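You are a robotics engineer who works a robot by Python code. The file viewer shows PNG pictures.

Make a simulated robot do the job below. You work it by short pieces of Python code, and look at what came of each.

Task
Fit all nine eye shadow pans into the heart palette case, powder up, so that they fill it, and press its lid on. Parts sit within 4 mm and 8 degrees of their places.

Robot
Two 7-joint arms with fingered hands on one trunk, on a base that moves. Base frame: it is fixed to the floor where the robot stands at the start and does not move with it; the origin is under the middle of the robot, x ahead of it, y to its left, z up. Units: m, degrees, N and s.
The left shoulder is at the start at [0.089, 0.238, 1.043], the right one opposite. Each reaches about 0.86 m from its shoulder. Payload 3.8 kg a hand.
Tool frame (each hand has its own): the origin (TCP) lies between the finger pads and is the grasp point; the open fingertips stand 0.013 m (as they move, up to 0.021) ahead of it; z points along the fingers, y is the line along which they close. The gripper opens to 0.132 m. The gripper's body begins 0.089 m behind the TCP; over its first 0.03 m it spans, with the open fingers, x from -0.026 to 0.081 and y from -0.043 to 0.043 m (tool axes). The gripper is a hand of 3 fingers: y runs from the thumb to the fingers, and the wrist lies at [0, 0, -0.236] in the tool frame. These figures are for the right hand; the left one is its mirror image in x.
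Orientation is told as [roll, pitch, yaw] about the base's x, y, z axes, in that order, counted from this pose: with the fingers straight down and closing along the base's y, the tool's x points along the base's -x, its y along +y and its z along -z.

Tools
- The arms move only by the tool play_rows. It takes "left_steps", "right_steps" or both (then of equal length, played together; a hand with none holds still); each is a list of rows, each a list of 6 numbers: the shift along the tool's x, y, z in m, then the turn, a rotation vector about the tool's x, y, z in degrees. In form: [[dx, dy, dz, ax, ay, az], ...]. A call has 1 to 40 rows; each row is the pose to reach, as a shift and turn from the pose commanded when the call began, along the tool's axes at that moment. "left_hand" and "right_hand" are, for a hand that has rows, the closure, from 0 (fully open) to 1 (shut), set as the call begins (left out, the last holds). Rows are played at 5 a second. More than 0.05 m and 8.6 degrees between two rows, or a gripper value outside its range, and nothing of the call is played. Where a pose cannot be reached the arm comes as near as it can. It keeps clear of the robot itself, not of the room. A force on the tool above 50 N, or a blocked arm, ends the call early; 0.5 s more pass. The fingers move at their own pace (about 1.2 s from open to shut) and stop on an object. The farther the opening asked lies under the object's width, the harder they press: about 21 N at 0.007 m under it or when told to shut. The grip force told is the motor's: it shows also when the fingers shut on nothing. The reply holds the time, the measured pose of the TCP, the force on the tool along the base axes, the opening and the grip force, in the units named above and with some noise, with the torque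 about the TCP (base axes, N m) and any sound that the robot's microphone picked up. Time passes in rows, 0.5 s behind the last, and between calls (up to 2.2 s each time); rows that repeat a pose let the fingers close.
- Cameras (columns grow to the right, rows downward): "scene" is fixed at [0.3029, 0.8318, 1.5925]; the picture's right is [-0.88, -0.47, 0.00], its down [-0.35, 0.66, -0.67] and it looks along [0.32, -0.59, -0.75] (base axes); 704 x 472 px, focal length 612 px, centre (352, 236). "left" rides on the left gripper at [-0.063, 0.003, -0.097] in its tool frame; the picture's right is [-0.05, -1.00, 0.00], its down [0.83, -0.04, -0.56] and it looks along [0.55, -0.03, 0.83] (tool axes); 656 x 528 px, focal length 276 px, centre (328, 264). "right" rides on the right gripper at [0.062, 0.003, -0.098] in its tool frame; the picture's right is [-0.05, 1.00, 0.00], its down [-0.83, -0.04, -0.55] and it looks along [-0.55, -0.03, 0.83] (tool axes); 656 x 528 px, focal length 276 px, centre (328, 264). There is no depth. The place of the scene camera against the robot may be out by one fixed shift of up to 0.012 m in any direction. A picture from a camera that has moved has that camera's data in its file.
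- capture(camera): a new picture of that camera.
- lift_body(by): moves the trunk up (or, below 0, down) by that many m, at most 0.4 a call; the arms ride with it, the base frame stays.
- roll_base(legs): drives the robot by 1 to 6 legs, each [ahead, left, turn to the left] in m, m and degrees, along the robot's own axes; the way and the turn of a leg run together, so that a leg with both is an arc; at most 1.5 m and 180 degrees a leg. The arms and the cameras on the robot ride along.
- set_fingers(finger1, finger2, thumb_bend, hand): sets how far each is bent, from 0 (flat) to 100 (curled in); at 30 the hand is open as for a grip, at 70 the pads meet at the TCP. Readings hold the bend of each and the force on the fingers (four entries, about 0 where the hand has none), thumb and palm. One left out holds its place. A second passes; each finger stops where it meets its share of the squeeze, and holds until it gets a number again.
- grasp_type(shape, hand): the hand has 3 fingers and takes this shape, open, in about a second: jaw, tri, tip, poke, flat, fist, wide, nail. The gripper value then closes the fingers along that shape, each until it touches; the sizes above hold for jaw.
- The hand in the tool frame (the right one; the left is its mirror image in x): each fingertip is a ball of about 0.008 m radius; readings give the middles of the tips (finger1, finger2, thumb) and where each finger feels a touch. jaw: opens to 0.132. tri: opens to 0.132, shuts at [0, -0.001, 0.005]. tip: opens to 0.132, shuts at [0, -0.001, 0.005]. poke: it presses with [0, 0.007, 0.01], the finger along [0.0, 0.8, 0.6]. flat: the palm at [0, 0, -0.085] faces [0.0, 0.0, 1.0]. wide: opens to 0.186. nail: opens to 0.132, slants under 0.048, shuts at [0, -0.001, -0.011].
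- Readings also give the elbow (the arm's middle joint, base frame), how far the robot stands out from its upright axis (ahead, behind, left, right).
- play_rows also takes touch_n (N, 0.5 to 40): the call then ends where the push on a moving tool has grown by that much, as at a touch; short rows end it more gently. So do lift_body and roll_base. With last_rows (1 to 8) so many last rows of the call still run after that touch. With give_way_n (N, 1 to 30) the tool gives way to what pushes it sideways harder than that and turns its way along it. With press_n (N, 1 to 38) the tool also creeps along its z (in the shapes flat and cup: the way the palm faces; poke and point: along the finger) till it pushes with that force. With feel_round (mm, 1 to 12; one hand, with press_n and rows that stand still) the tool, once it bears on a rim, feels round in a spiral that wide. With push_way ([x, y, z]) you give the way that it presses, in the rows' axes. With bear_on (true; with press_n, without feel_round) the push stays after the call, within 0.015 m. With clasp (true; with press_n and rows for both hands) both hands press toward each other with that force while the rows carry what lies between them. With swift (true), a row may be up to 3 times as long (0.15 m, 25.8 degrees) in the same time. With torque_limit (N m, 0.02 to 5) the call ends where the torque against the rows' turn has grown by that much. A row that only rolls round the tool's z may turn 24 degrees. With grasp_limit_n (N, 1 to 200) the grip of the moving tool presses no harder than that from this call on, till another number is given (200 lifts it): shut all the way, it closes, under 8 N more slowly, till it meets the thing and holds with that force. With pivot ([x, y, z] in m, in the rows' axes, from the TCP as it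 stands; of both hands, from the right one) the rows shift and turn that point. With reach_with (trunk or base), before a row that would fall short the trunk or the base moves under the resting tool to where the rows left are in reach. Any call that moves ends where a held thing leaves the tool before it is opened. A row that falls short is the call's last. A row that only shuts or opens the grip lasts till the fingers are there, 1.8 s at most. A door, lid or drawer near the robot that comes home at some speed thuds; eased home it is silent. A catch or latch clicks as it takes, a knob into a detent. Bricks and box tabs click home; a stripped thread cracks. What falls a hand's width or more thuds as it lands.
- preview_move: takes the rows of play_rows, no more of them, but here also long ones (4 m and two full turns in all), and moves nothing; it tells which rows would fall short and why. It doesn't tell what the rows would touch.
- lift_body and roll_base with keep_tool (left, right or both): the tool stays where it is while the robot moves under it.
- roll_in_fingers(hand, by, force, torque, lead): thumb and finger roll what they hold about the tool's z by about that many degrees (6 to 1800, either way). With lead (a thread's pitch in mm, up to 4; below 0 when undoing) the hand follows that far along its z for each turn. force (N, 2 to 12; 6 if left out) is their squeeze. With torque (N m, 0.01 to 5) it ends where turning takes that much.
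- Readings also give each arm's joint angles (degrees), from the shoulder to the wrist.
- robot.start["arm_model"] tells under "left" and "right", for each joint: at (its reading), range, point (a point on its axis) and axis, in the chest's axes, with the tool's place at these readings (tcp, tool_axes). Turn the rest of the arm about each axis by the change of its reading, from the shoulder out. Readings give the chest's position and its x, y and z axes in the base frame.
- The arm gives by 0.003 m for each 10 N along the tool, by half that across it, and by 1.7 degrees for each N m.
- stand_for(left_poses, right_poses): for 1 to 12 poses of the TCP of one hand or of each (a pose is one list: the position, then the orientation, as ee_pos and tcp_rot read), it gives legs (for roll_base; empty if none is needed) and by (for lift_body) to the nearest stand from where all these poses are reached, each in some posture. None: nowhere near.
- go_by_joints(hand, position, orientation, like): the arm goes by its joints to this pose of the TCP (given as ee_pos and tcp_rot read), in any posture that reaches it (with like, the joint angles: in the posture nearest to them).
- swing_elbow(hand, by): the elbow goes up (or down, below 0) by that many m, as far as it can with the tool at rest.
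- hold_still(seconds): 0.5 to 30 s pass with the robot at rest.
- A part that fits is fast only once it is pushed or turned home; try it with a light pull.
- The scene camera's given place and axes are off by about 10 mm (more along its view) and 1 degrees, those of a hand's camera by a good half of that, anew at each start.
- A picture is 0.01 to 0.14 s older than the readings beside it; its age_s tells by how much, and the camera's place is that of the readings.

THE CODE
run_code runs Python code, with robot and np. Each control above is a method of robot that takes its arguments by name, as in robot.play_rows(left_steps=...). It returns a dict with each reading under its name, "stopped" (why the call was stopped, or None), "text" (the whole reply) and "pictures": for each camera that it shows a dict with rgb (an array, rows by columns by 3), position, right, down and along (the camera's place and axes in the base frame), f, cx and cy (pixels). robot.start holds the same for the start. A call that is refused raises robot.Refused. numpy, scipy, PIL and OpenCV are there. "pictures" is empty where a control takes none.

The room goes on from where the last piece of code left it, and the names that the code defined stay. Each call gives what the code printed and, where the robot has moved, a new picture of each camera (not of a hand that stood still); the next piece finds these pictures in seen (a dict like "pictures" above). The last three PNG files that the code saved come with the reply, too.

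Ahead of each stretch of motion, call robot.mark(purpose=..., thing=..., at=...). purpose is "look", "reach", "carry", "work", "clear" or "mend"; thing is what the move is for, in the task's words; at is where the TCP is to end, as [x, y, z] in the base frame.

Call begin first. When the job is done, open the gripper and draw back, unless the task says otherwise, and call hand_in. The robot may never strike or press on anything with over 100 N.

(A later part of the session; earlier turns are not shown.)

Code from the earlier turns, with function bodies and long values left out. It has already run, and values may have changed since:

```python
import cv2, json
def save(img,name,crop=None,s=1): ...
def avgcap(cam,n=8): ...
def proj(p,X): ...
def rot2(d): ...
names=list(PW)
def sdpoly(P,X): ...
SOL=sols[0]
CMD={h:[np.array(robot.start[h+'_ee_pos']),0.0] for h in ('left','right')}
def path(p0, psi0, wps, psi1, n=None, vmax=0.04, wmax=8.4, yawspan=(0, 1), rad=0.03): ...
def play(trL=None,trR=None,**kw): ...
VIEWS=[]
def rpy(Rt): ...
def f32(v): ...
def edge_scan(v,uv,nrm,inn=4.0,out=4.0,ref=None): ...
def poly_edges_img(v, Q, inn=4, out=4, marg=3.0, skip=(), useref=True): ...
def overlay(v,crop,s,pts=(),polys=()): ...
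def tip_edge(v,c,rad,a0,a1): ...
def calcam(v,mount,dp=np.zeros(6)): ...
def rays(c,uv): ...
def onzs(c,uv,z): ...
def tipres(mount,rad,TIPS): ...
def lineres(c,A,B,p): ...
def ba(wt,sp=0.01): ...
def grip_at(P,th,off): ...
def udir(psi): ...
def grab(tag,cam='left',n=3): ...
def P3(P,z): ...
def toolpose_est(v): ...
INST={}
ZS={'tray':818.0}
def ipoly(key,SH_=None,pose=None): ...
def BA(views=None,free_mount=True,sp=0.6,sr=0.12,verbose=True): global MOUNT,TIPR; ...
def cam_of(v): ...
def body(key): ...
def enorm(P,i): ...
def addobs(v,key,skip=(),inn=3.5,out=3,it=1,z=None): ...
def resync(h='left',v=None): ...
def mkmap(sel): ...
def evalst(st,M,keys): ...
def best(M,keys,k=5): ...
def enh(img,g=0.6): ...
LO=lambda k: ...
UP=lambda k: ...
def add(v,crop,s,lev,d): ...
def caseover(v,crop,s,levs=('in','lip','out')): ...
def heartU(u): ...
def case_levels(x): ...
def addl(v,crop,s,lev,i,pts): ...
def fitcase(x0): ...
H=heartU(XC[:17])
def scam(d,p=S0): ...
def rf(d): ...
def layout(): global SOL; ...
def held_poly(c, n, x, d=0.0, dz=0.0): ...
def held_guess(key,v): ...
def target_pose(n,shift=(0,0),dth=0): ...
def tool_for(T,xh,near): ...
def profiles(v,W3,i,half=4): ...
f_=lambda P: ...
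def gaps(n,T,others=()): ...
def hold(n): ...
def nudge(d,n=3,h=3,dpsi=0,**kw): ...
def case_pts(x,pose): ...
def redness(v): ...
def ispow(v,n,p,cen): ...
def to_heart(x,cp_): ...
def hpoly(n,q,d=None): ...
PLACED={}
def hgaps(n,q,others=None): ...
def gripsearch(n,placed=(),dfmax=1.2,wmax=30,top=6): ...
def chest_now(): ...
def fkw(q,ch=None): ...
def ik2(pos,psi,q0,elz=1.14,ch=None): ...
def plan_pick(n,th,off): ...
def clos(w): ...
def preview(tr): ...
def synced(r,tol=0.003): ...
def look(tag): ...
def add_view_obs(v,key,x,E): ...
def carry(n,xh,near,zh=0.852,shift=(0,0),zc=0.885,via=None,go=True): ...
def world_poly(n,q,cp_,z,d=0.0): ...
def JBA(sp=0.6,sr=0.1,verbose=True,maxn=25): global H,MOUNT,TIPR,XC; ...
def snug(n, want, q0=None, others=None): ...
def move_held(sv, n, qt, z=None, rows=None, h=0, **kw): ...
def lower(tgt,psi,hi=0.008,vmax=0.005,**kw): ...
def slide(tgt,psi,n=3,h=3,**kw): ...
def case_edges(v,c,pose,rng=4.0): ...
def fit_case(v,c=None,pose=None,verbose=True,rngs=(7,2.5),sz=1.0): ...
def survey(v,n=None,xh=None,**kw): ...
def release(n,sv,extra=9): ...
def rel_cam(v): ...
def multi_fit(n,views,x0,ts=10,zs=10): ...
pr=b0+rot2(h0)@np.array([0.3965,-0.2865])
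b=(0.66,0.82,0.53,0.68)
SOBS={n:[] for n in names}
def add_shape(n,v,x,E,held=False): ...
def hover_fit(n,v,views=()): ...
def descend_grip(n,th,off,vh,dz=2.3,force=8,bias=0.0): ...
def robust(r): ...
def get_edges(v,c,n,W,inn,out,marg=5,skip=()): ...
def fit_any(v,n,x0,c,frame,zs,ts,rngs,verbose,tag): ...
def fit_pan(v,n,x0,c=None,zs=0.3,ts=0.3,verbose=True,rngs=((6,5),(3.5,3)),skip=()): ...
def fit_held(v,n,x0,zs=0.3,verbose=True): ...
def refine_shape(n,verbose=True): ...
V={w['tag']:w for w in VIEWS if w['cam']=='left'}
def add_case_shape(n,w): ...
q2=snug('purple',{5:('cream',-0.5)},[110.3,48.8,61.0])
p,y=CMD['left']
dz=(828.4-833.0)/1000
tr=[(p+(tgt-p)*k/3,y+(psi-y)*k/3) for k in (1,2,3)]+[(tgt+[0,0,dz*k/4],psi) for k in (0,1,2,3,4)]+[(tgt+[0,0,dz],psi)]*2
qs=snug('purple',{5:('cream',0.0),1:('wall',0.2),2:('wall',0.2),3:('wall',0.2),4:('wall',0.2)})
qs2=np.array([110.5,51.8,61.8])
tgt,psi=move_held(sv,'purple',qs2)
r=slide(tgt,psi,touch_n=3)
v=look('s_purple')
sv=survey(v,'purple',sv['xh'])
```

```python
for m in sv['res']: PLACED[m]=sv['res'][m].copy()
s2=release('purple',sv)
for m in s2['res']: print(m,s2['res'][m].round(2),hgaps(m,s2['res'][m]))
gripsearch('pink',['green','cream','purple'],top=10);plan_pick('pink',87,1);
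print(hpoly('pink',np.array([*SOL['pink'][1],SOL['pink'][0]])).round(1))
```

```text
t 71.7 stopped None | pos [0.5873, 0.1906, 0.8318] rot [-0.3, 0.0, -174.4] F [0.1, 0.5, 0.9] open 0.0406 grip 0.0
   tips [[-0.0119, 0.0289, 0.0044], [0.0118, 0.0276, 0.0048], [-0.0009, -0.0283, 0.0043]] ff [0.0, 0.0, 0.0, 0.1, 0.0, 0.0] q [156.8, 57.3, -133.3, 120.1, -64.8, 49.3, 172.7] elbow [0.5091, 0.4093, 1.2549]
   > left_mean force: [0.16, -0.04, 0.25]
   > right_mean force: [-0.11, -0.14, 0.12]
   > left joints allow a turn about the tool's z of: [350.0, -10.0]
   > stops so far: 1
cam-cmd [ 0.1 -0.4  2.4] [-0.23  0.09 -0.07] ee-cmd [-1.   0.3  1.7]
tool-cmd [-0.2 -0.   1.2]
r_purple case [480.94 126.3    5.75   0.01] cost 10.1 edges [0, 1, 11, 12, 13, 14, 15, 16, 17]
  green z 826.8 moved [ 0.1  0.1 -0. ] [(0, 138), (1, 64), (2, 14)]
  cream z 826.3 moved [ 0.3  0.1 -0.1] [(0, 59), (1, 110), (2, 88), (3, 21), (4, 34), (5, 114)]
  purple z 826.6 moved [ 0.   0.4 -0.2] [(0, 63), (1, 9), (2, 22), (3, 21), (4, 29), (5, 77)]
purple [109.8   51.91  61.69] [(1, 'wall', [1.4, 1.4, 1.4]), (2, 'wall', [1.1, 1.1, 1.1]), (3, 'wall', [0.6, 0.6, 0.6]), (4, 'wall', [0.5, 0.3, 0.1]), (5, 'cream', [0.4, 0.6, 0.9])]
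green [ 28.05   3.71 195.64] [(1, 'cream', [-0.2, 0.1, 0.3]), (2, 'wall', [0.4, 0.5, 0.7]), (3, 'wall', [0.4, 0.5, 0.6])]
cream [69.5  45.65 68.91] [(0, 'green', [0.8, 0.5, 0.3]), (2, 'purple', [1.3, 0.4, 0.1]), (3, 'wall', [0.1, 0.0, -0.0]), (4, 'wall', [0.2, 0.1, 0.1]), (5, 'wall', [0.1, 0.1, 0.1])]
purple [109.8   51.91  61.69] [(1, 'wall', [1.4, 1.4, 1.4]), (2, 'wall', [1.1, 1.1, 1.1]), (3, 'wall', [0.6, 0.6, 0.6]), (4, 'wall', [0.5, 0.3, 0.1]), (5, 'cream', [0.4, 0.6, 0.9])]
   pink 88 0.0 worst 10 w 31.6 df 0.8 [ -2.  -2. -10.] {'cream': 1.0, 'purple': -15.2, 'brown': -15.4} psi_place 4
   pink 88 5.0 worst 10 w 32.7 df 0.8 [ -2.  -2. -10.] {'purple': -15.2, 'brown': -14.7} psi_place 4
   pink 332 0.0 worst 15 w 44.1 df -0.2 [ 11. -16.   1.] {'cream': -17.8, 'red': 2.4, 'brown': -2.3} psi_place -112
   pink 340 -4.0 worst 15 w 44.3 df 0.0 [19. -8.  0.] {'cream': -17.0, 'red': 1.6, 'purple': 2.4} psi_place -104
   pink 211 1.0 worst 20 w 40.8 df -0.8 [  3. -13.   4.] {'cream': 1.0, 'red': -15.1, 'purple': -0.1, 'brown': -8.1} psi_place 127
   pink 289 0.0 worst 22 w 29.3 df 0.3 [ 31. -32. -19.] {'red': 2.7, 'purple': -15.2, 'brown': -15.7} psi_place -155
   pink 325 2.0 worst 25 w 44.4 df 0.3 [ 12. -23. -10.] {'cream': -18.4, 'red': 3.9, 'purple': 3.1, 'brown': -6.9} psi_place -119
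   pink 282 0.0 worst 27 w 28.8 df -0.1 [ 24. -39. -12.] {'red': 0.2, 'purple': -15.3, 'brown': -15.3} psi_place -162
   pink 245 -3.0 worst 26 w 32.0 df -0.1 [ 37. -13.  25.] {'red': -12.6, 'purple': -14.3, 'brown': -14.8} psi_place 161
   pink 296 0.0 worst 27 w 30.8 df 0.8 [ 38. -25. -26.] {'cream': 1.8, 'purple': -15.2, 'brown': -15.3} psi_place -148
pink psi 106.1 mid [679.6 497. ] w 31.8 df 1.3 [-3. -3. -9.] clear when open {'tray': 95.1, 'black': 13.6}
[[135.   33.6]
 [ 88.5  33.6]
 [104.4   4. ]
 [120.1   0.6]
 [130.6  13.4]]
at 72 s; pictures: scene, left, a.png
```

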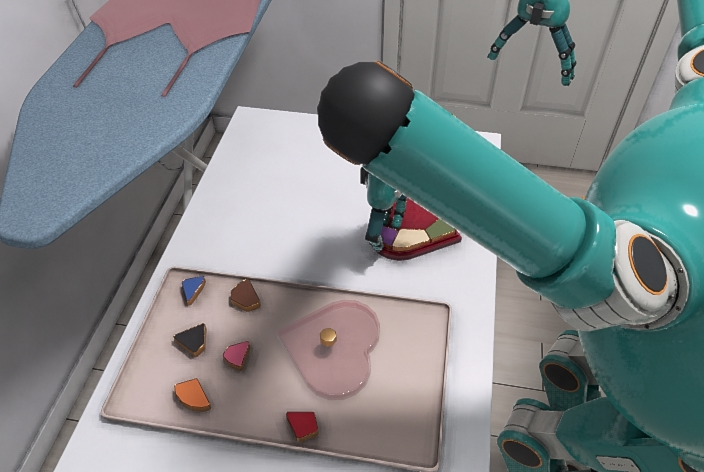

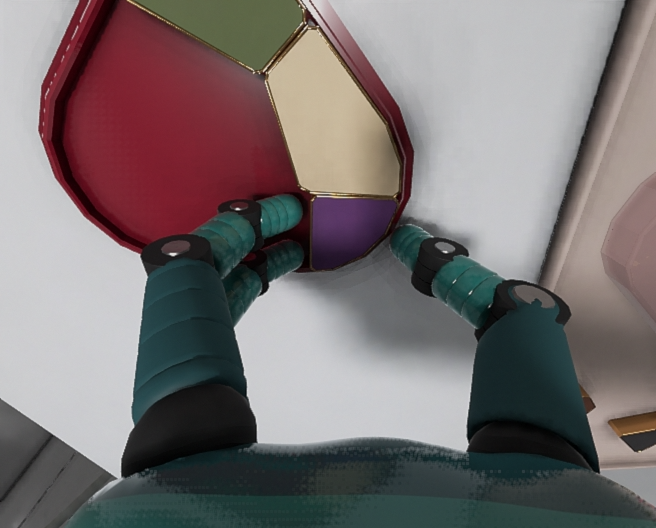

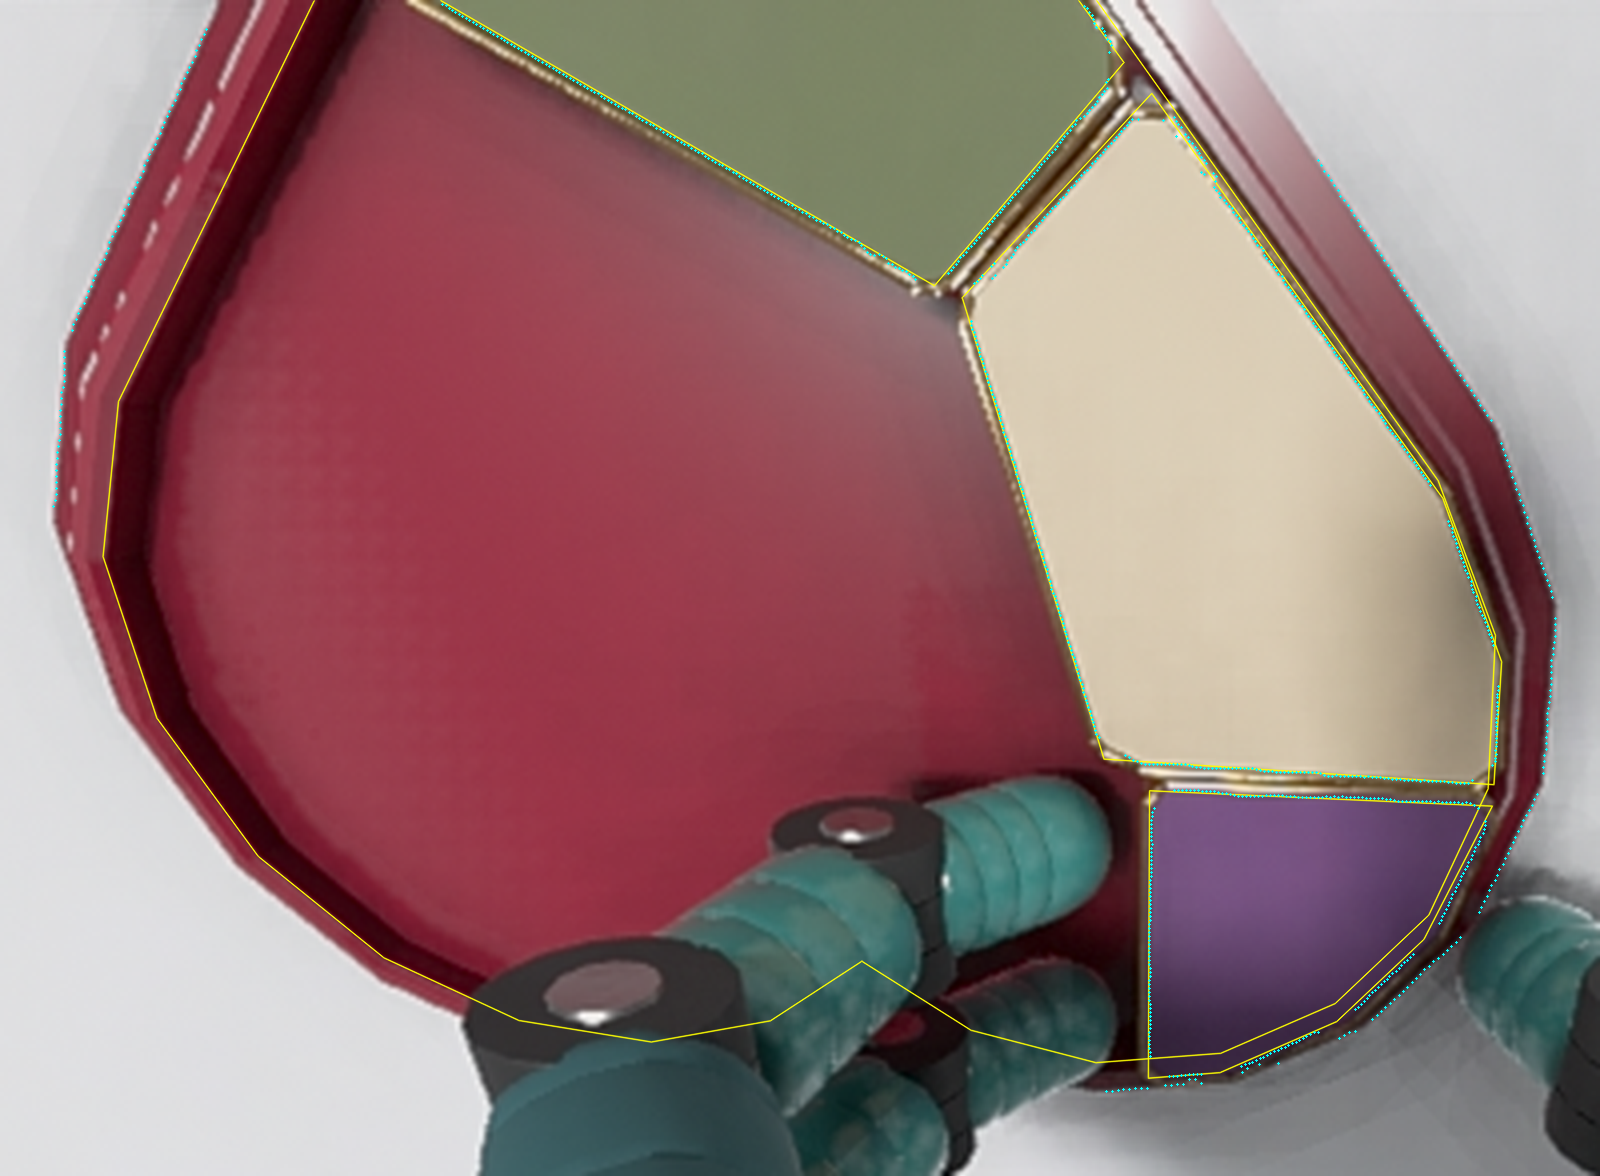

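```python
for m in s2['res']: PLACED[m]=s2['res'][m].copy()
xy,psi,g=plan_pick('pink',87,2)
p=CMD['left'][0]
tr=path(*CMD['left'],[[p[0],p[1],0.885],[*xy,0.885],[*xy,0.846]],psi,yawspan=(0.15,0.9),vmax=0.04)
print(len(tr))
if preview(tr):
    robot.mark(purpose='reach',thing='pink eye shadow pan',at=[*map(float,xy),0.821])
    r=play(tr+[tr[-1]],left_hand=clos(g['w']+12));synced(r)
    vh=look('v_pink');hover_fit('pink',vh);print(INST['pink0']['pose'])
```

```text
pink psi 106.1 mid [679.4 497.9] w 32.0 df 1.3 [-3. -3. -9.] clear when open {'tray': 94.1, 'black': 13.8}
15
15 rows: every row is in reach
t 74.9 stopped None | pos [0.6769, 0.4988, 0.8447] rot [0.1, 0.1, 106.5] F [0.1, 0.4, 0.6] open 0.0439 grip 0.1
   tips [[-0.0118, 0.0299, 0.0054], [0.0119, 0.0296, 0.0041], [-0.0006, -0.0309, 0.0038]] ff [0.0, 0.0, 0.0, 0.0, 0.0, 0.1] q [138.2, 100.3, -120.5, 97.9, -74.2, 74.4, 43.2] elbow [0.4099, 0.6075, 1.1543]
   > left joints allow a turn about the tool's z of: [210.0, -130.0]
   > stops so far: 1
cam-cmd [-2.5 -0.9 -0.9] [0.1  0.11 0.33] ee-cmd [-1.8  1.  -1.3]
pink shape moved [0.2 0.4 0.4 0.6 0.5] cost 1.6 <77> 43.8 <60> 31.3 <134> 15.5 <112> 15.2 <155> 19.7 bias [0.01]
pan pink [678.72 495.14  -1.37 818.84   0.     0.     0.01] cost 1.6 [(0, 63), (1, 44), (2, 17), (3, 18), (4, 29)]
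pink shape moved [0.  0.  0.  0.  0.1] cost 1.5 <77> 43.9 <60> 31.4 <133> 15.5 <112> 15.1 <155> 19.8 bias [0.]
pan pink [678.74 495.15  -1.4  818.84   0.     0.    -0.  ] cost 1.6 [(0, 63), (1, 44), (2, 17), (3, 18), (4, 29)]
[678.74345521 495.15181531  -1.40141644]
at 75 s; pictures: scene, left, b.png
```

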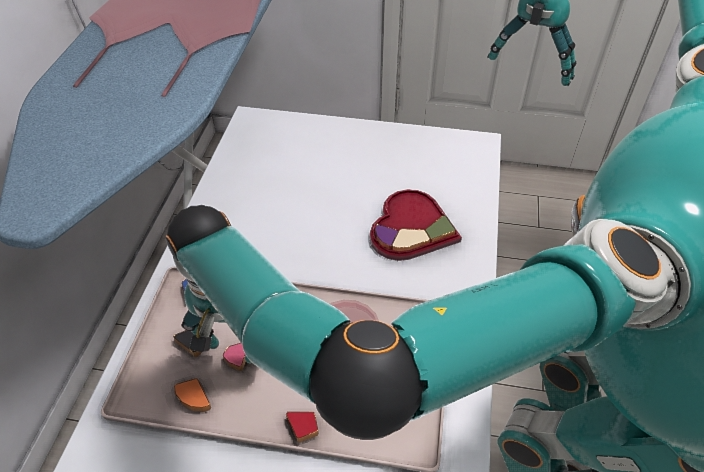

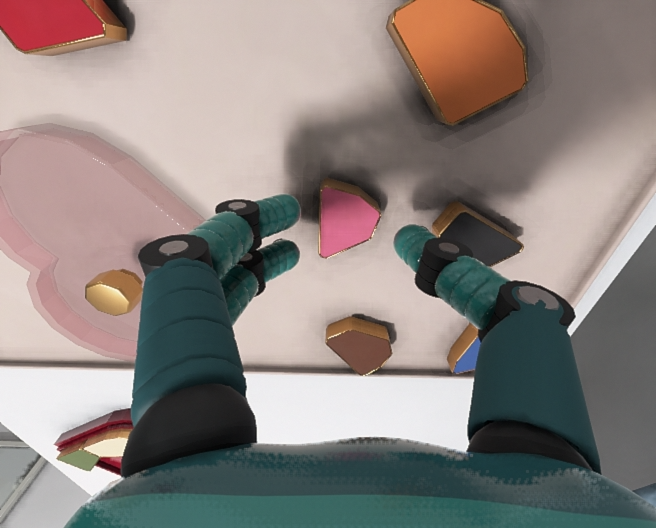

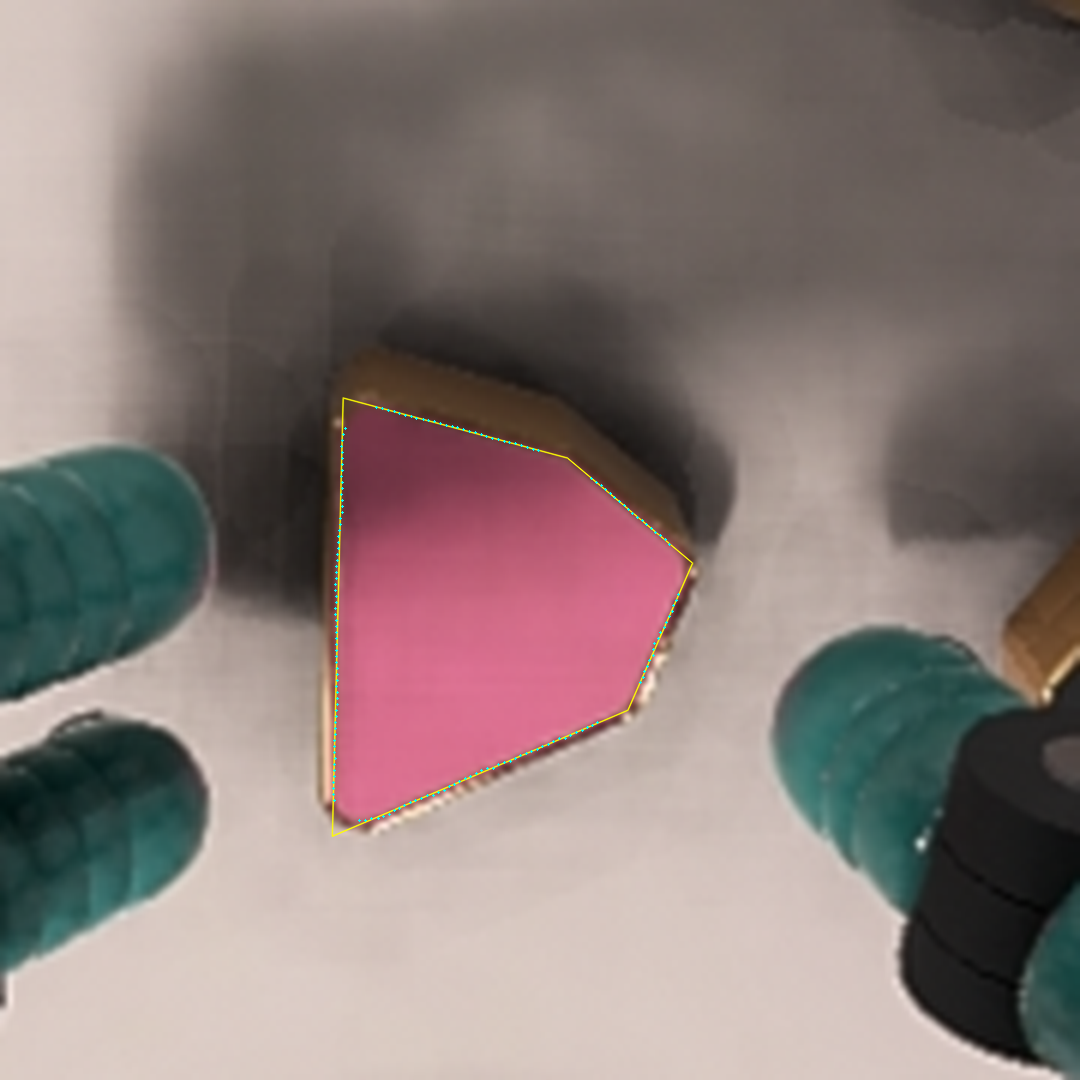

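```python
for n in ['orange','brown','black']:
    x,E=fit_pan(vh,n,[*INST[n+'0']['pose'],ZS['tray'],0,0],zs=0.1,ts=0.05)
    print(n,len(SOBS.get(n,[])))
PB=layout()
for n in names: print(n,round(SOL[n][0],1),np.round(SOL[n][1],1))
gripsearch('pink',['green','cream','purple'],top=3)
for th in [86,88,89,90]: plan_pick('pink',th,1)
```

```text
pan orange [696.21 577.88   0.06 818.86  -0.    -0.01   0.  ] cost 25.2 [(0, 114), (1, 75), (2, 30), (3, 31), (4, 23), (6, 24)]
orange 0
pan brown [729.96 399.62  -0.7  818.85  -0.    -0.01   0.26] cost 8.2 [(0, 43), (1, 11), (2, 7), (3, 5), (4, 29), (5, 21)]
brown 0
pan black [753.18 504.37   0.64 818.84   0.    -0.     0.4 ] cost 14.9 [(0, 26), (1, 17), (2, 41), (3, 62)]
black 0
gap [0.71 1.15] rms 0.51 cost 34.6
cream 68.7 [70.6 45.5]
green 195.2 [29.1  3.4]
red 168.6 [80.2  8.8]
orange 213.3 [102.3 -54.3]
purple 60.5 [111.1  50.3]
pink 250.8 [113.6  20. ]
black 189.0 [ 57.4 -15.6]
brown 37.3 [106.3 -20.3]
blue 40.2 [ 63.6 -46.2]
   pink 88 0.0 worst 13 w 31.9 df 0.8 [ -2.  -2. -13.] {'cream': 1.0, 'purple': -15.2, 'brown': -15.4} psi_place 4
   pink 332 0.0 worst 15 w 44.8 df 0.4 [  9. -15.   0.] {'cream': -18.2, 'red': 2.8, 'brown': -2.0} psi_place -112
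   pink 88 5.0 worst 13 w 33.2 df 0.8 [ -2.  -2. -13.] {'purple': -15.3, 'brown': -14.9} psi_place 4
pink psi 103.8 mid [680.6 496.5] w 32.0 df 1.6 [ -4.  -4. -11.] clear when open {'tray': 94.5, 'black': 12.2}
pink psi 105.8 mid [680.6 496.6] w 32.1 df 0.8 [ -2.  -2. -13.] clear when open {'tray': 95.5, 'black': 12.3}
pink psi 106.8 mid [680.7 496.7] w 32.2 df 0.4 [ -1.  -1. -14.] clear when open {'tray': 96.0, 'black': 12.4}
pink psi 107.8 mid [680.7 496.8] w 32.4 df -0.1 [  0.   0. -15.] clear when open {'tray': 96.5, 'black': 12.5}
at 75 s; pictures: none, as the robot has not moved
```

```python
for n in ['orange','brown']:
    x,E=fit_pan(vh,n,[*INST[n+'0']['pose'],ZS['tray'],0,0],zs=0.1,ts=0.05,verbose=False);INST[n+'0']['pose']=x[:3].copy()
xh=descend_grip('pink',89.5,1.5,vh)
```

```text
pink psi 107.3 mid [680.6 497.2] w 32.4 df 0.2 [ -0.  -0. -14.] clear when open {'tray': 95.8, 'black': 12.6}
t 76.4 stopped None | pos [0.6815, 0.4981, 0.8218] rot [0.0, 0.2, 107.4] F [0.9, 0.1, -0.8] open 0.0439 grip 0.1
   tips [[-0.0118, 0.0299, 0.0054], [0.0119, 0.0296, 0.0041], [-0.0006, -0.0309, 0.0038]] ff [0.0, 0.0, 0.1, 0.0, 0.0, 0.1] q [135.0, 98.5, -121.0, 97.1, -74.2, 70.3, 44.3] elbow [0.4153, 0.598, 1.1507]
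   > left joints allow a turn about the tool's z of: [210.0, -130.0]
   > stops so far: 1
t 77.6 stopped None | pos [0.6815, 0.4982, 0.8221] rot [0.0, 0.3, 107.4] F [0.3, -0.5, 0.0] open 0.0291 grip 8.1
   tips [[-0.0122, 0.022, 0.0054], [0.0123, 0.0219, 0.0045], [0.0003, -0.0227, 0.0044]] ff [3.0, 3.0, 0.1, 0.0, 5.7, 0.1] q [135.0, 98.5, -121.0, 97.2, -74.2, 70.3, 44.3] elbow [0.414, 0.6026, 1.1507]
   > left_mean force: [-0.13, 0.1, 0.18]
   > left_touch: [[-0.0118, 0.0159, 0.0046], [0.0114, 0.0159, 0.0052], [-0.0014, -0.0159, 0.004]]
   > right_mean force: [0.1, -0.12, 0.16]
   > left joints allow a turn about the tool's z of: [210.0, -130.0]
   > stops so far: 1
cam-cmd [-1.4 -0.5  0.8] [0.09 0.24 0.11] ee-cmd [0.5 1.2 0.4]
held pink [   0.78    1.94 -108.21   -2.32   -0.11   -0.     -0.17] cost 3.0 [(0, 25), (1, 51), (2, 3), (3, 22), (4, 35)]
expected [  -1.42    1.71 -108.65   -2.3     0.      0.  ]
at 78 s; pictures: scene, left, a.png
```

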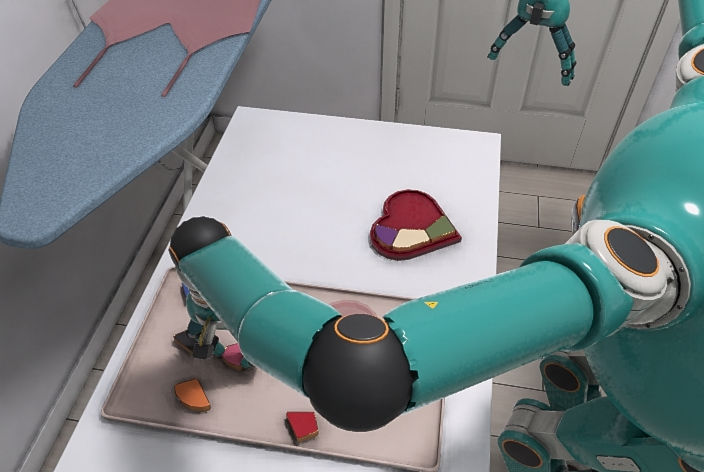

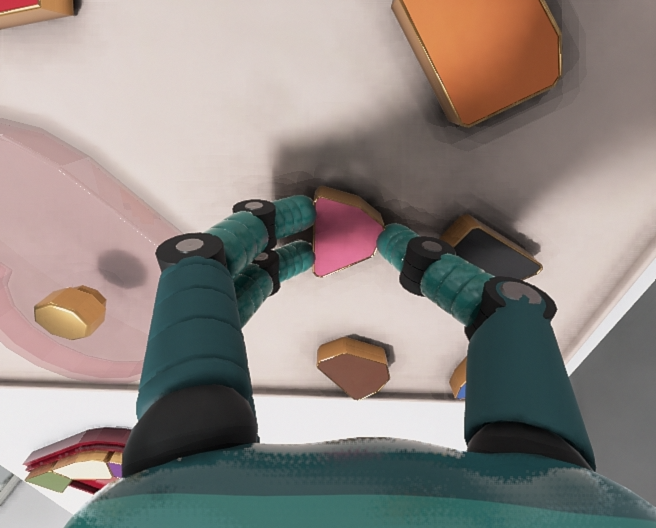

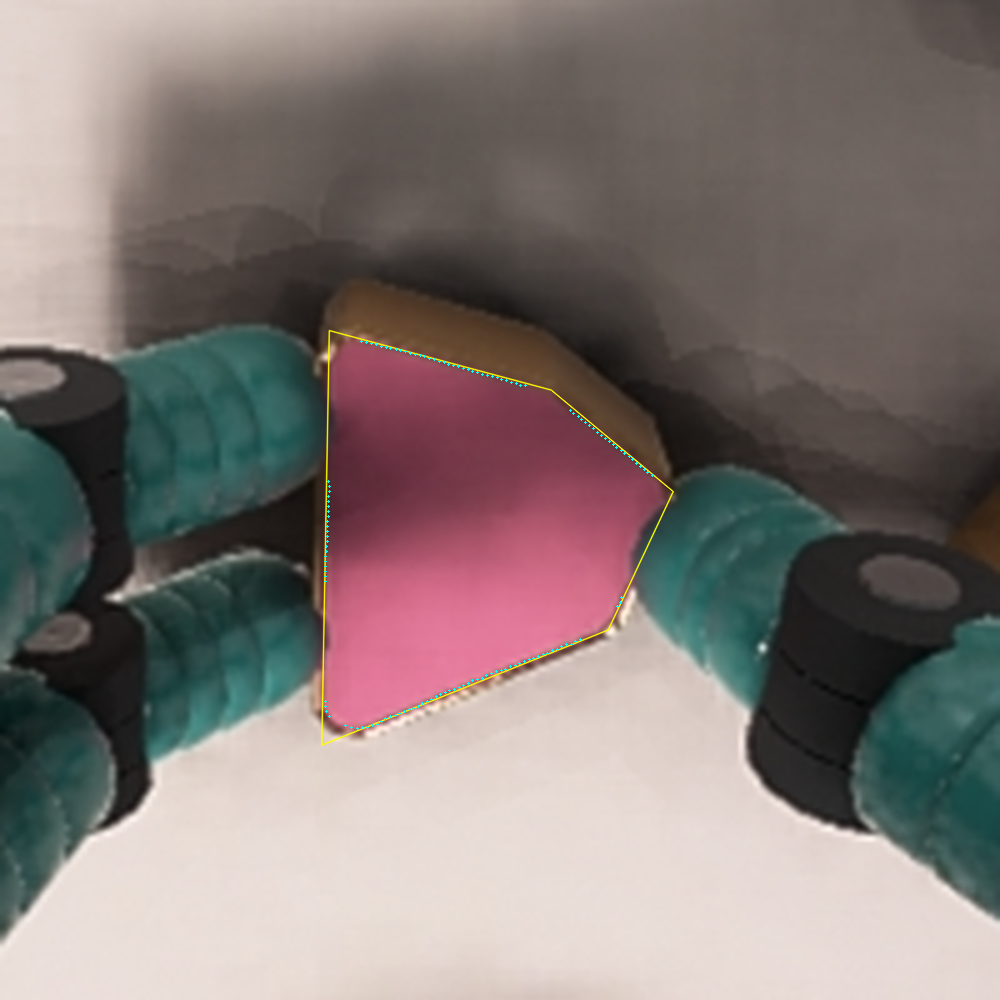

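```python
v=carry('pink',xh,5,zh=0.848)
sv=survey(v,'pink',xh)
```

```text
to [0.59099212 0.15452758] 4.893504201671476
18 rows: every row is in reach
t 81.9 stopped None | pos [0.5911, 0.1541, 0.8487] rot [-0.1, -0.1, 4.9] F [-0.7, 0.5, -0.5] open 0.0287 grip 8.0
   tips [[-0.0122, 0.022, 0.0054], [0.0123, 0.0219, 0.0045], [0.0003, -0.0227, 0.0044]] ff [3.2, 3.0, 0.0, 0.0, 6.0, 0.0] q [139.6, 60.4, -106.7, 116.6, -73.4, 66.9, 0.5] elbow [0.5379, 0.4291, 1.1935]
   > left_touch: [[-0.0123, 0.0159, 0.0045], [0.0117, 0.0157, 0.0054], [-0.001, -0.016, 0.0049]]
   > left joints allow a turn about the tool's z of: [170.0, -190.0]
   > stops so far: 1
cam-cmd [-1.1  0.2 -0.4] [-0.09 -0.25  0.08] ee-cmd [ 0.1 -0.4  0.7]
tool-cmd [-0.2 -0.1 -0.5]
h_pink case [482.25 125.88   5.82  -0.01] cost 4.0 edges [2, 3, 4, 5, 6, 7, 8, 9, 10, 11, 12, 13]
  green z 826.8 moved [-1.1  0.3  0.2] [(0, 60), (1, 21), (2, 47), (3, 42)]
  cream z 826.8 moved [-0.6  0.2 -0.3] [(0, 20), (1, 31), (2, 17), (5, 42)]
  purple z 826.6 moved [-0.2  0.2 -0.4] [(0, 3), (1, 7), (2, 20), (5, 6)]
held pink [   0.83    1.38 -108.21   -2.33   -0.02    0.05   -0.26] cost 6.0 [(0, 28), (1, 51), (3, 22), (4, 35)]
held at [111.7   18.81 250.91] ztop 845.2 nominal [113.6  20. ] 250.8
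  gaps [(0, 'purple', [3.7, 3.5, 4.2]), (3, 'wall', [1.6, 1.6, 1.5]), (4, 'wall', [2.5, 2.6, 2.8])]
at 82 s; pictures: scene, left, a.png
```

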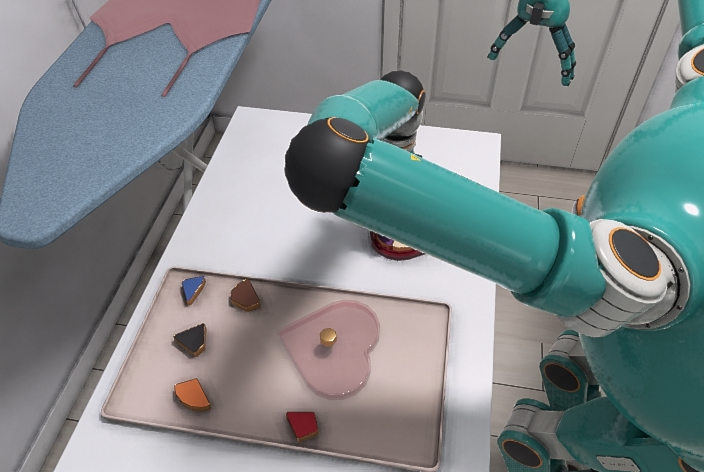

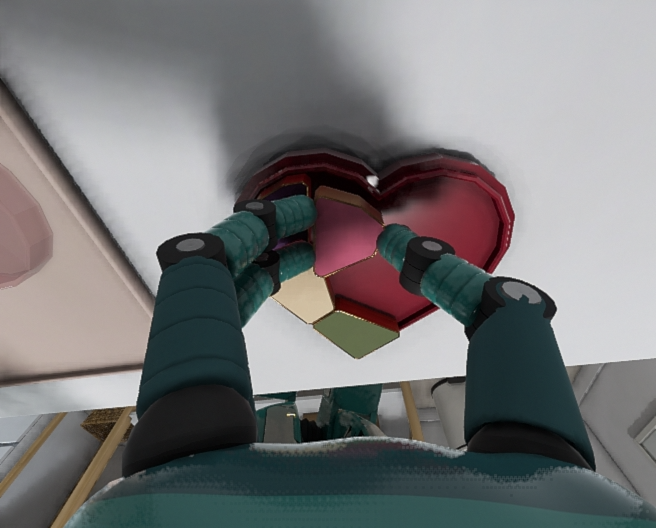

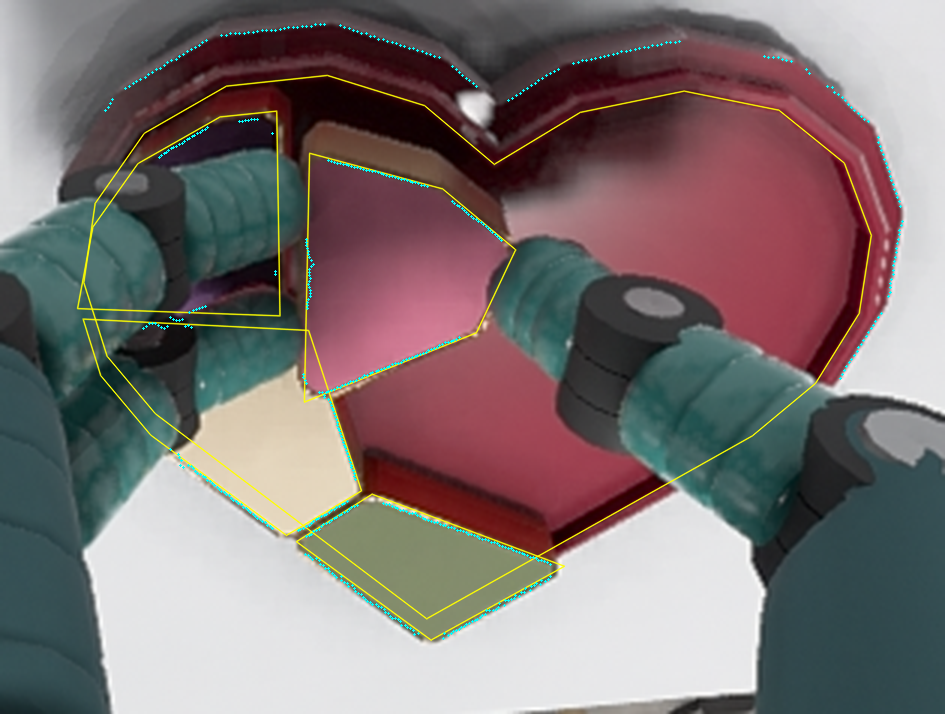

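```python
qs=snug('pink',{0:('purple',1.0),3:('wall',1.3),4:('wall',1.2)});print(qs,hgaps('pink',qs))
print(hpoly('pink',qs).round(1)); print(sdpoly(hpoly('cream',PLACED['cream']),hpoly('pink',qs)).round(1))
print(H.round(1))
tgt,psi=move_held(sv,'pink',qs,z=0.8412);print(tgt,psi)
r=play(path(*CMD['left'],[[tgt[0],tgt[1],CMD['left'][0][2]-0.002],tgt],psi,n=3,rad=0.001)+[(tgt,psi)],touch_n=3)
if r['stopped'] is not None: resync()
v=look('l_pink');sv=survey(v,'pink',sv['xh'])
```

```text
[113.62449718  21.31392526 251.42143109] [(0, 'purple', [1.1, 1.0, 1.2]), (3, 'wall', [1.5, 1.5, 1.4]), (4, 'wall', [1.2, 1.5, 1.1])]
[[135.   35.3]
 [ 87.9  34.9]
 [104.5   5.6]
 [120.7   1.5]
 [130.4  14.4]]
[43.  -4.1 28.1 41.  41.8]
[[  0.    0. ]
 [ 63.4 -64.1]
 [ 77.7 -72.7]
 [ 94.6 -75.2]
 [111.  -70.9]
 [124.4 -60.9]
 [133.  -46.4]
 [135.5 -29.7]
 [131.2 -13.2]
 [121.5   0. ]
 [131.2  13.2]
 [135.5  29.7]
 [133.   46.4]
 [124.4  60.9]
 [111.   70.9]
 [ 94.6  75.2]
 [ 77.7  72.7]
 [ 63.4  64.1]]
[0.59266461 0.15720744 0.84171361] 5.406865537795454
t 82.8 stopped None | pos [0.5942, 0.1581, 0.8405] rot [-0.2, -0.2, 5.6] F [0.1, -1.8, 0.5] open 0.0287 grip 7.8
   tips [[-0.0122, 0.022, 0.0054], [0.0123, 0.0219, 0.0045], [0.0003, -0.0227, 0.0044]] ff [3.2, 3.0, 0.1, 0.0, 6.4, 0.0] q [139.0, 60.9, -107.1, 116.6, -74.0, 66.5, 0.5] elbow [0.54, 0.4325, 1.1892]
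   > left_touch: [[-0.012, 0.0157, 0.0042], [0.011, 0.0146, 0.0045], [-0.001, -0.0158, 0.004]]
   > left joints allow a turn about the tool's z of: [170.0, -190.0]
   > stops so far: 1
cam-cmd [ 0.1 -0.2  0.8] [-0.19 -0.16  0.06] ee-cmd [ 1.5  0.9 -1.2]
tool-cmd [0.4 0.2 0.9]
l_pink case [482.08 124.75   5.91   0.04] cost 8.9 edges [3, 4, 5, 6, 7, 8, 9, 10, 11, 12]
  green z 826.8 moved [-1.3  0.4  0.1] [(0, 60), (1, 21), (2, 46), (3, 43)]
  cream z 826.8 moved [-0.8  0.2 -0.6] [(0, 20), (1, 41), (2, 14), (5, 47)]
held pink [   0.83    1.56 -108.08   -2.32   -0.06    0.06   -0.17] cost 2.8 [(0, 28), (1, 51), (3, 22), (4, 36)]
held at [114.61  22.58 251.54] ztop 840.3 nominal [113.6  20. ] 250.8
  gaps [(0, 'purple', [-0.2, -0.3, -0.1]), (3, 'wall', [1.4, 1.4, 1.4]), (4, 'wall', [0.6, 0.9, -0.1])]
at 83 s; pictures: scene, left, a.png
```

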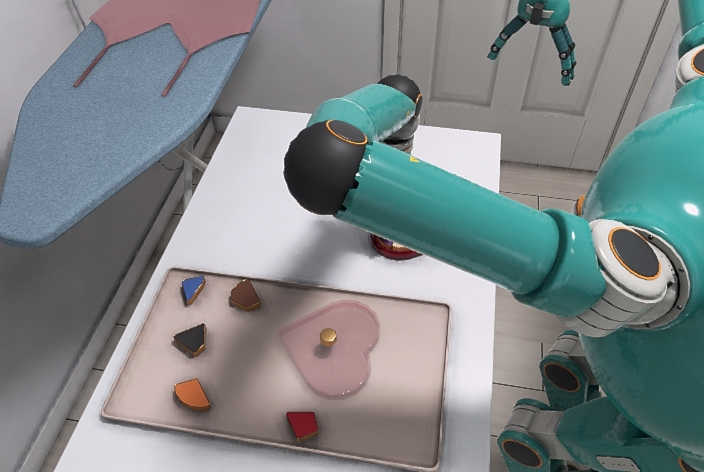

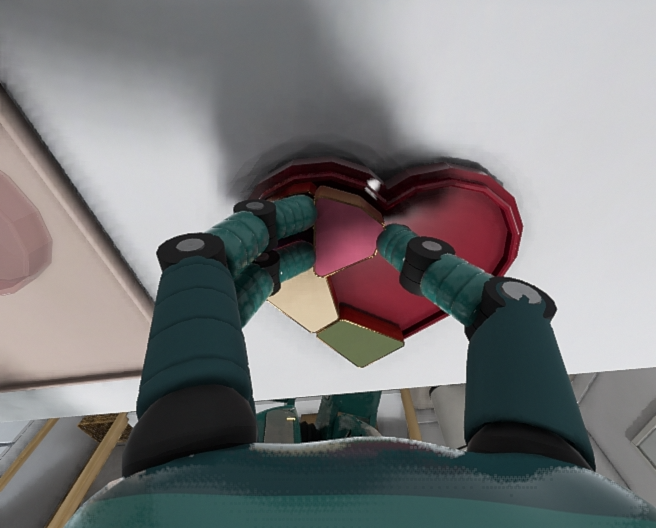

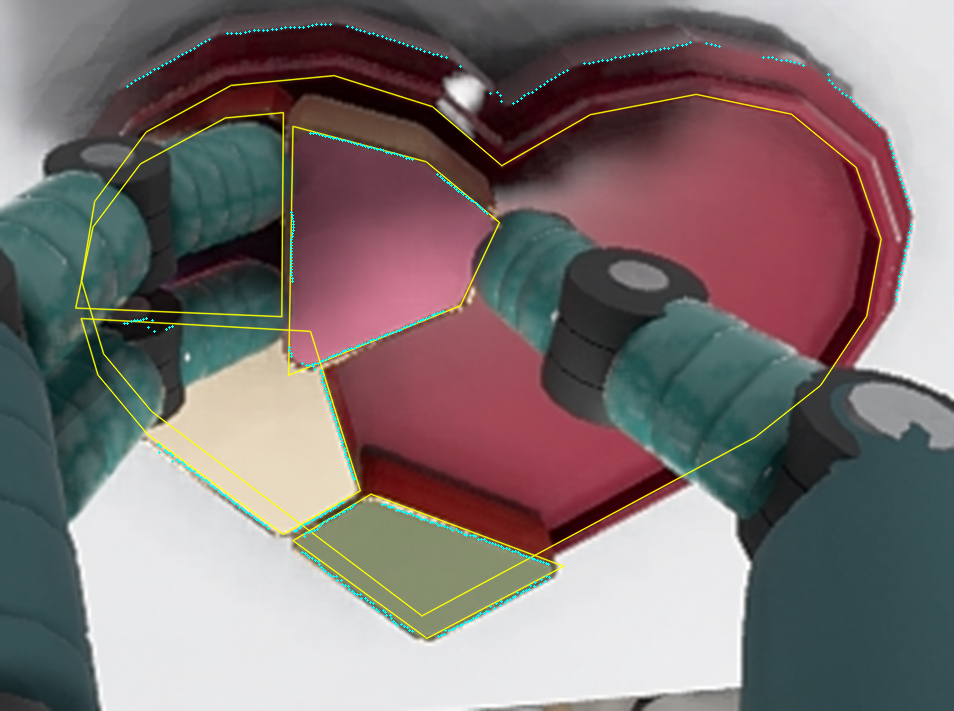

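```python
print(hpoly('cream',PLACED['cream']).round(1));print(hpoly('purple',PLACED['purple']).round(1))
```

```text
[[35.4 35.6]
 [50.7 18.3]
 [92.  30.8]
 [92.6 74.8]
 [78.3 72.8]
 [63.6 64.2]]
[[ 92.7  35.9]
 [133.   36.4]
 [131.5  46.9]
 [122.9  61.2]
 [110.7  70.3]
 [ 92.6  75.7]]
at 83 s; pictures: none, as the robot has not moved
```

```python
def hrect(v,cp_,z,box,res=0.06,q=None):
    # top view in the heart frame; box x0,x1,y0,y1 (mm)
    c=cam_of(v);xs=np.arange(box[0],box[1],res);ys=np.arange(box[3],box[2],-res);X,Y=np.meshgrid(xs,ys)
    W=np.stack([X,Y],-1)@rot2(cp_[2]).T+cp_[:2];W=np.concatenate([W,np.full(X.shape+(1,),z)],-1)/1000
    uv=proj(c,W).astype(np.float32)
    return np.clip(cv2.remap(np.asarray(v['rgb']).astype(np.float32),uv[...,0]-0.5,uv[...,1]-0.5,cv2.INTER_CUBIC),0,255).astype(np.uint8)
def hdraw(im,box,res,polys,step=5):
    im=im.copy()
    for x in np.arange(np.ceil(box[0]/step)*step,box[1],step):
        u=int((x-box[0])/res);cv2.line(im,(u,0),(u,8),(255,255,255),1);cv2.putText(im,'%d'%x,(u-8,20),0,0.35,(255,255,255),1)
    for y in np.arange(np.ceil(box[2]/step)*step,box[3],step):
        u=int((box[3]-y)/res);cv2.line(im,(0,u),(8,u),(255,255,255),1);cv2.putText(im,'%d'%y,(10,u+4),0,0.35,(255,255,255),1)
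    for P in polys:
        Q=np.stack([(P[:,0]-box[0])/res,(box[3]-P[:,1])/res],1);cv2.polylines(im,[np.round(Q*16).astype(np.int32)],True,(0,255,255),1,cv2.LINE_AA,4)
    return im
box=(78,108,18,46);res=0.05
a=hdraw(enh(hrect(s2['v'],s2['cp'],826.7,box,res),0.8),box,res,[hpoly(m,PLACED[m]) for m in PLACED])
# pink on tray, mapped to target place qs
pp=INST['pink0']['pose'];ang=pp[2]-qs[2];cpp=np.array([*(pp[:2]-rot2(ang)@qs[:2]),ang])
b=hdraw(enh(hrect(V['v_pink'],cpp,818.8,box,res),0.8),box,res,[hpoly('pink',qs),hpoly('cream',PLACED['cream'])])
save(np.hstack([a,b]),'a.png')
pr,_=avgcap('right')
uv=proj(pr,np.array([[0.594,0.158,0.83]]))[0];print(uv)
save(overlay(dict(rgb=enh(pr['rgb'],0.7)),(int(uv[0])-60,int(uv[1])-45,int(uv[0])+60,int(uv[1])+45),9),'b.png')
```

```text
Traceback (most recent call last):
  File "code85", line 20, in <module>
    b=hdraw(enh(hrect(V['v_pink'],cpp,818.8,box,res),0.8),box,res,[hpoly('pink',qs),hpoly('cream',PLACED['cream'])])
                      ~^^^^^^^^^^
KeyError: 'v_pink'
at 83 s; pictures: none, as the robot has not moved
```

```python
def VV(tag): return [w for w in VIEWS if w['tag']==tag][-1]
b=hdraw(enh(hrect(vh,cpp,818.8,box,res),0.8),box,res,[hpoly('pink',qs),hpoly('cream',PLACED['cream'])])
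save(np.hstack([a,b]),'a.png')
pr,_=avgcap('right')
uv=proj(pr,np.array([[0.594,0.158,0.83]]))[0];print(uv)
save(overlay(dict(rgb=enh(pr['rgb'],0.7)),(int(uv[0])-60,int(uv[1])-45,int(uv[0])+60,int(uv[1])+45),9),'b.png')
print([w['tag'] for w in VIEWS])
```

```text
[287.77129066 426.73919848]
['start', 'start', 's', 'a1', 'a1', 'a2', 'a3', 'a4', 'g_green', 'b1', 'b2', 'b3', 'b4', 'b5', 'b6', 'c_hover', 'g_cream', 'h_cream', 'l_cream', 's_cream', 'r_cream', 'up_cream', 'rolled', 'far1', 'hov_purple', 'g_purple', 'h_purple', 'l_purple', 'l2_purple', 's_purple', 'r_purple', 'v_pink', 'g_pink', 'h_pink', 'l_pink']
at 83 s; pictures: a.png, b.png
```

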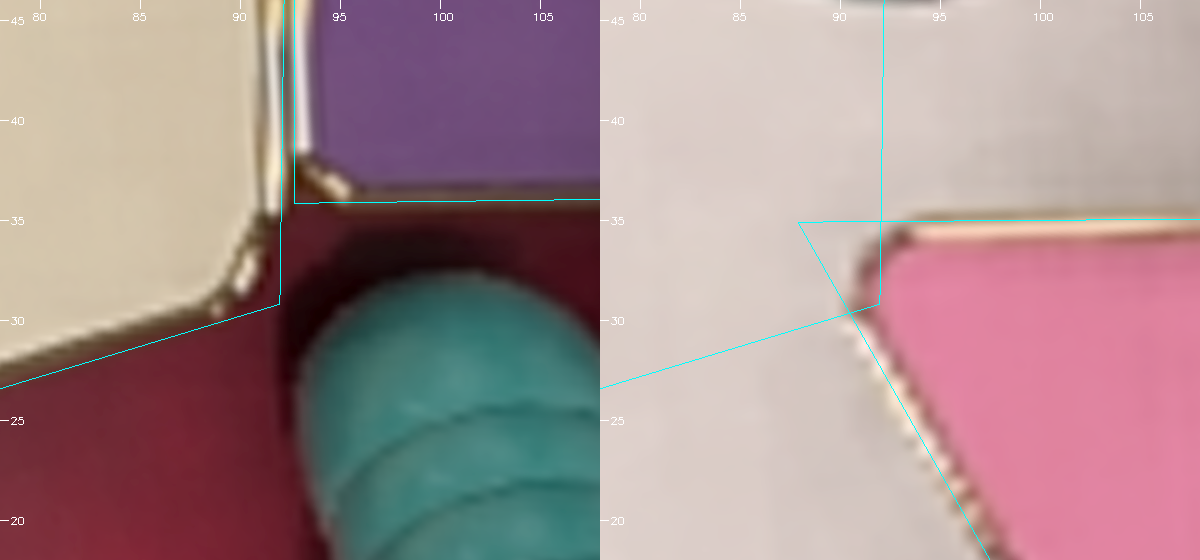

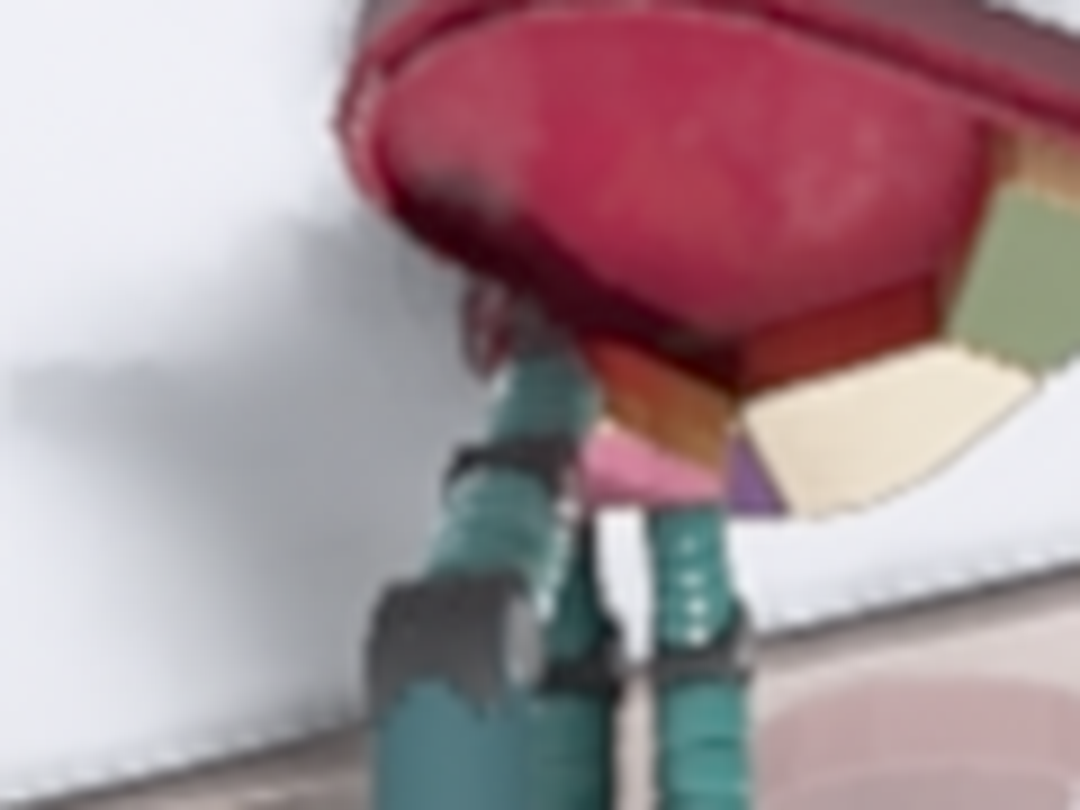

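```python
qs=np.array([114.0,20.9,251.3]);print(hgaps('pink',qs))
tgt,psi=move_held(sv,'pink',qs)
r=slide(tgt,psi,n=2,h=2)
v=look('s_pink');sv=survey(v,'pink',sv['xh'],s=4)
```

```text
[(0, 'purple', [1.6, 1.4, 1.4]), (3, 'wall', [1.0, 0.9, 0.9]), (4, 'wall', [0.8, 1.0, 0.8])]
slide [-0.44 -1.73  0.  ] -0.24
t 83.7 stopped None | pos [0.5927, 0.155, 0.8417] rot [-0.2, -0.2, 5.6] F [-0.6, 0.5, -0.1] open 0.0287 grip 8.0
   tips [[-0.0122, 0.022, 0.0054], [0.0123, 0.0219, 0.0045], [0.0003, -0.0227, 0.0044]] ff [3.3, 3.1, 0.0, 0.0, 6.2, 0.0] q [139.0, 60.4, -106.9, 116.4, -74.0, 66.5, 0.8] elbow [0.5373, 0.4303, 1.188]
   > left_mean force: [0.11, -0.29, -0.44]
   > left_touch: [[-0.0117, 0.016, 0.0046], [0.0104, 0.0155, 0.0048], [-0.0008, -0.0166, 0.0039]]
   > right_mean force: [0.01, 0.15, 0.12]
   > left joints allow a turn about the tool's z of: [170.0, -190.0]
   > stops so far: 1
cam-cmd [-0.6 -0.   1.7] [-0.14 -0.2   0.26] ee-cmd [ 0.5 -0.5 -0. ]
tool-cmd [-0.  -0.1  0.5]
s_pink case [481.95 125.43   5.9    0.02] cost 5.6 edges [2, 3, 4, 5, 6, 7, 8, 9, 10, 11, 12]
  green z 826.8 moved [-1.1  0.4  0.1] [(0, 60), (1, 21), (2, 47), (3, 43)]
  cream z 826.7 moved [-0.9  0.2 -0. ] [(0, 20), (1, 42), (2, 14), (5, 47)]
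held pink [   0.85    1.53 -107.96   -2.32   -0.12    0.09   -0.2 ] cost 3.4 [(0, 28), (1, 51), (3, 22), (4, 35)]
held at [113.61  19.94 251.65] ztop 839.9 nominal [113.6  20. ] 250.8
  gaps [(0, 'purple', [2.4, 2.4, 2.5]), (3, 'wall', [0.7, 0.6, 0.6]), (4, 'wall', [0.9, 1.2, 1.3])]
at 84 s; pictures: scene, a.png
```

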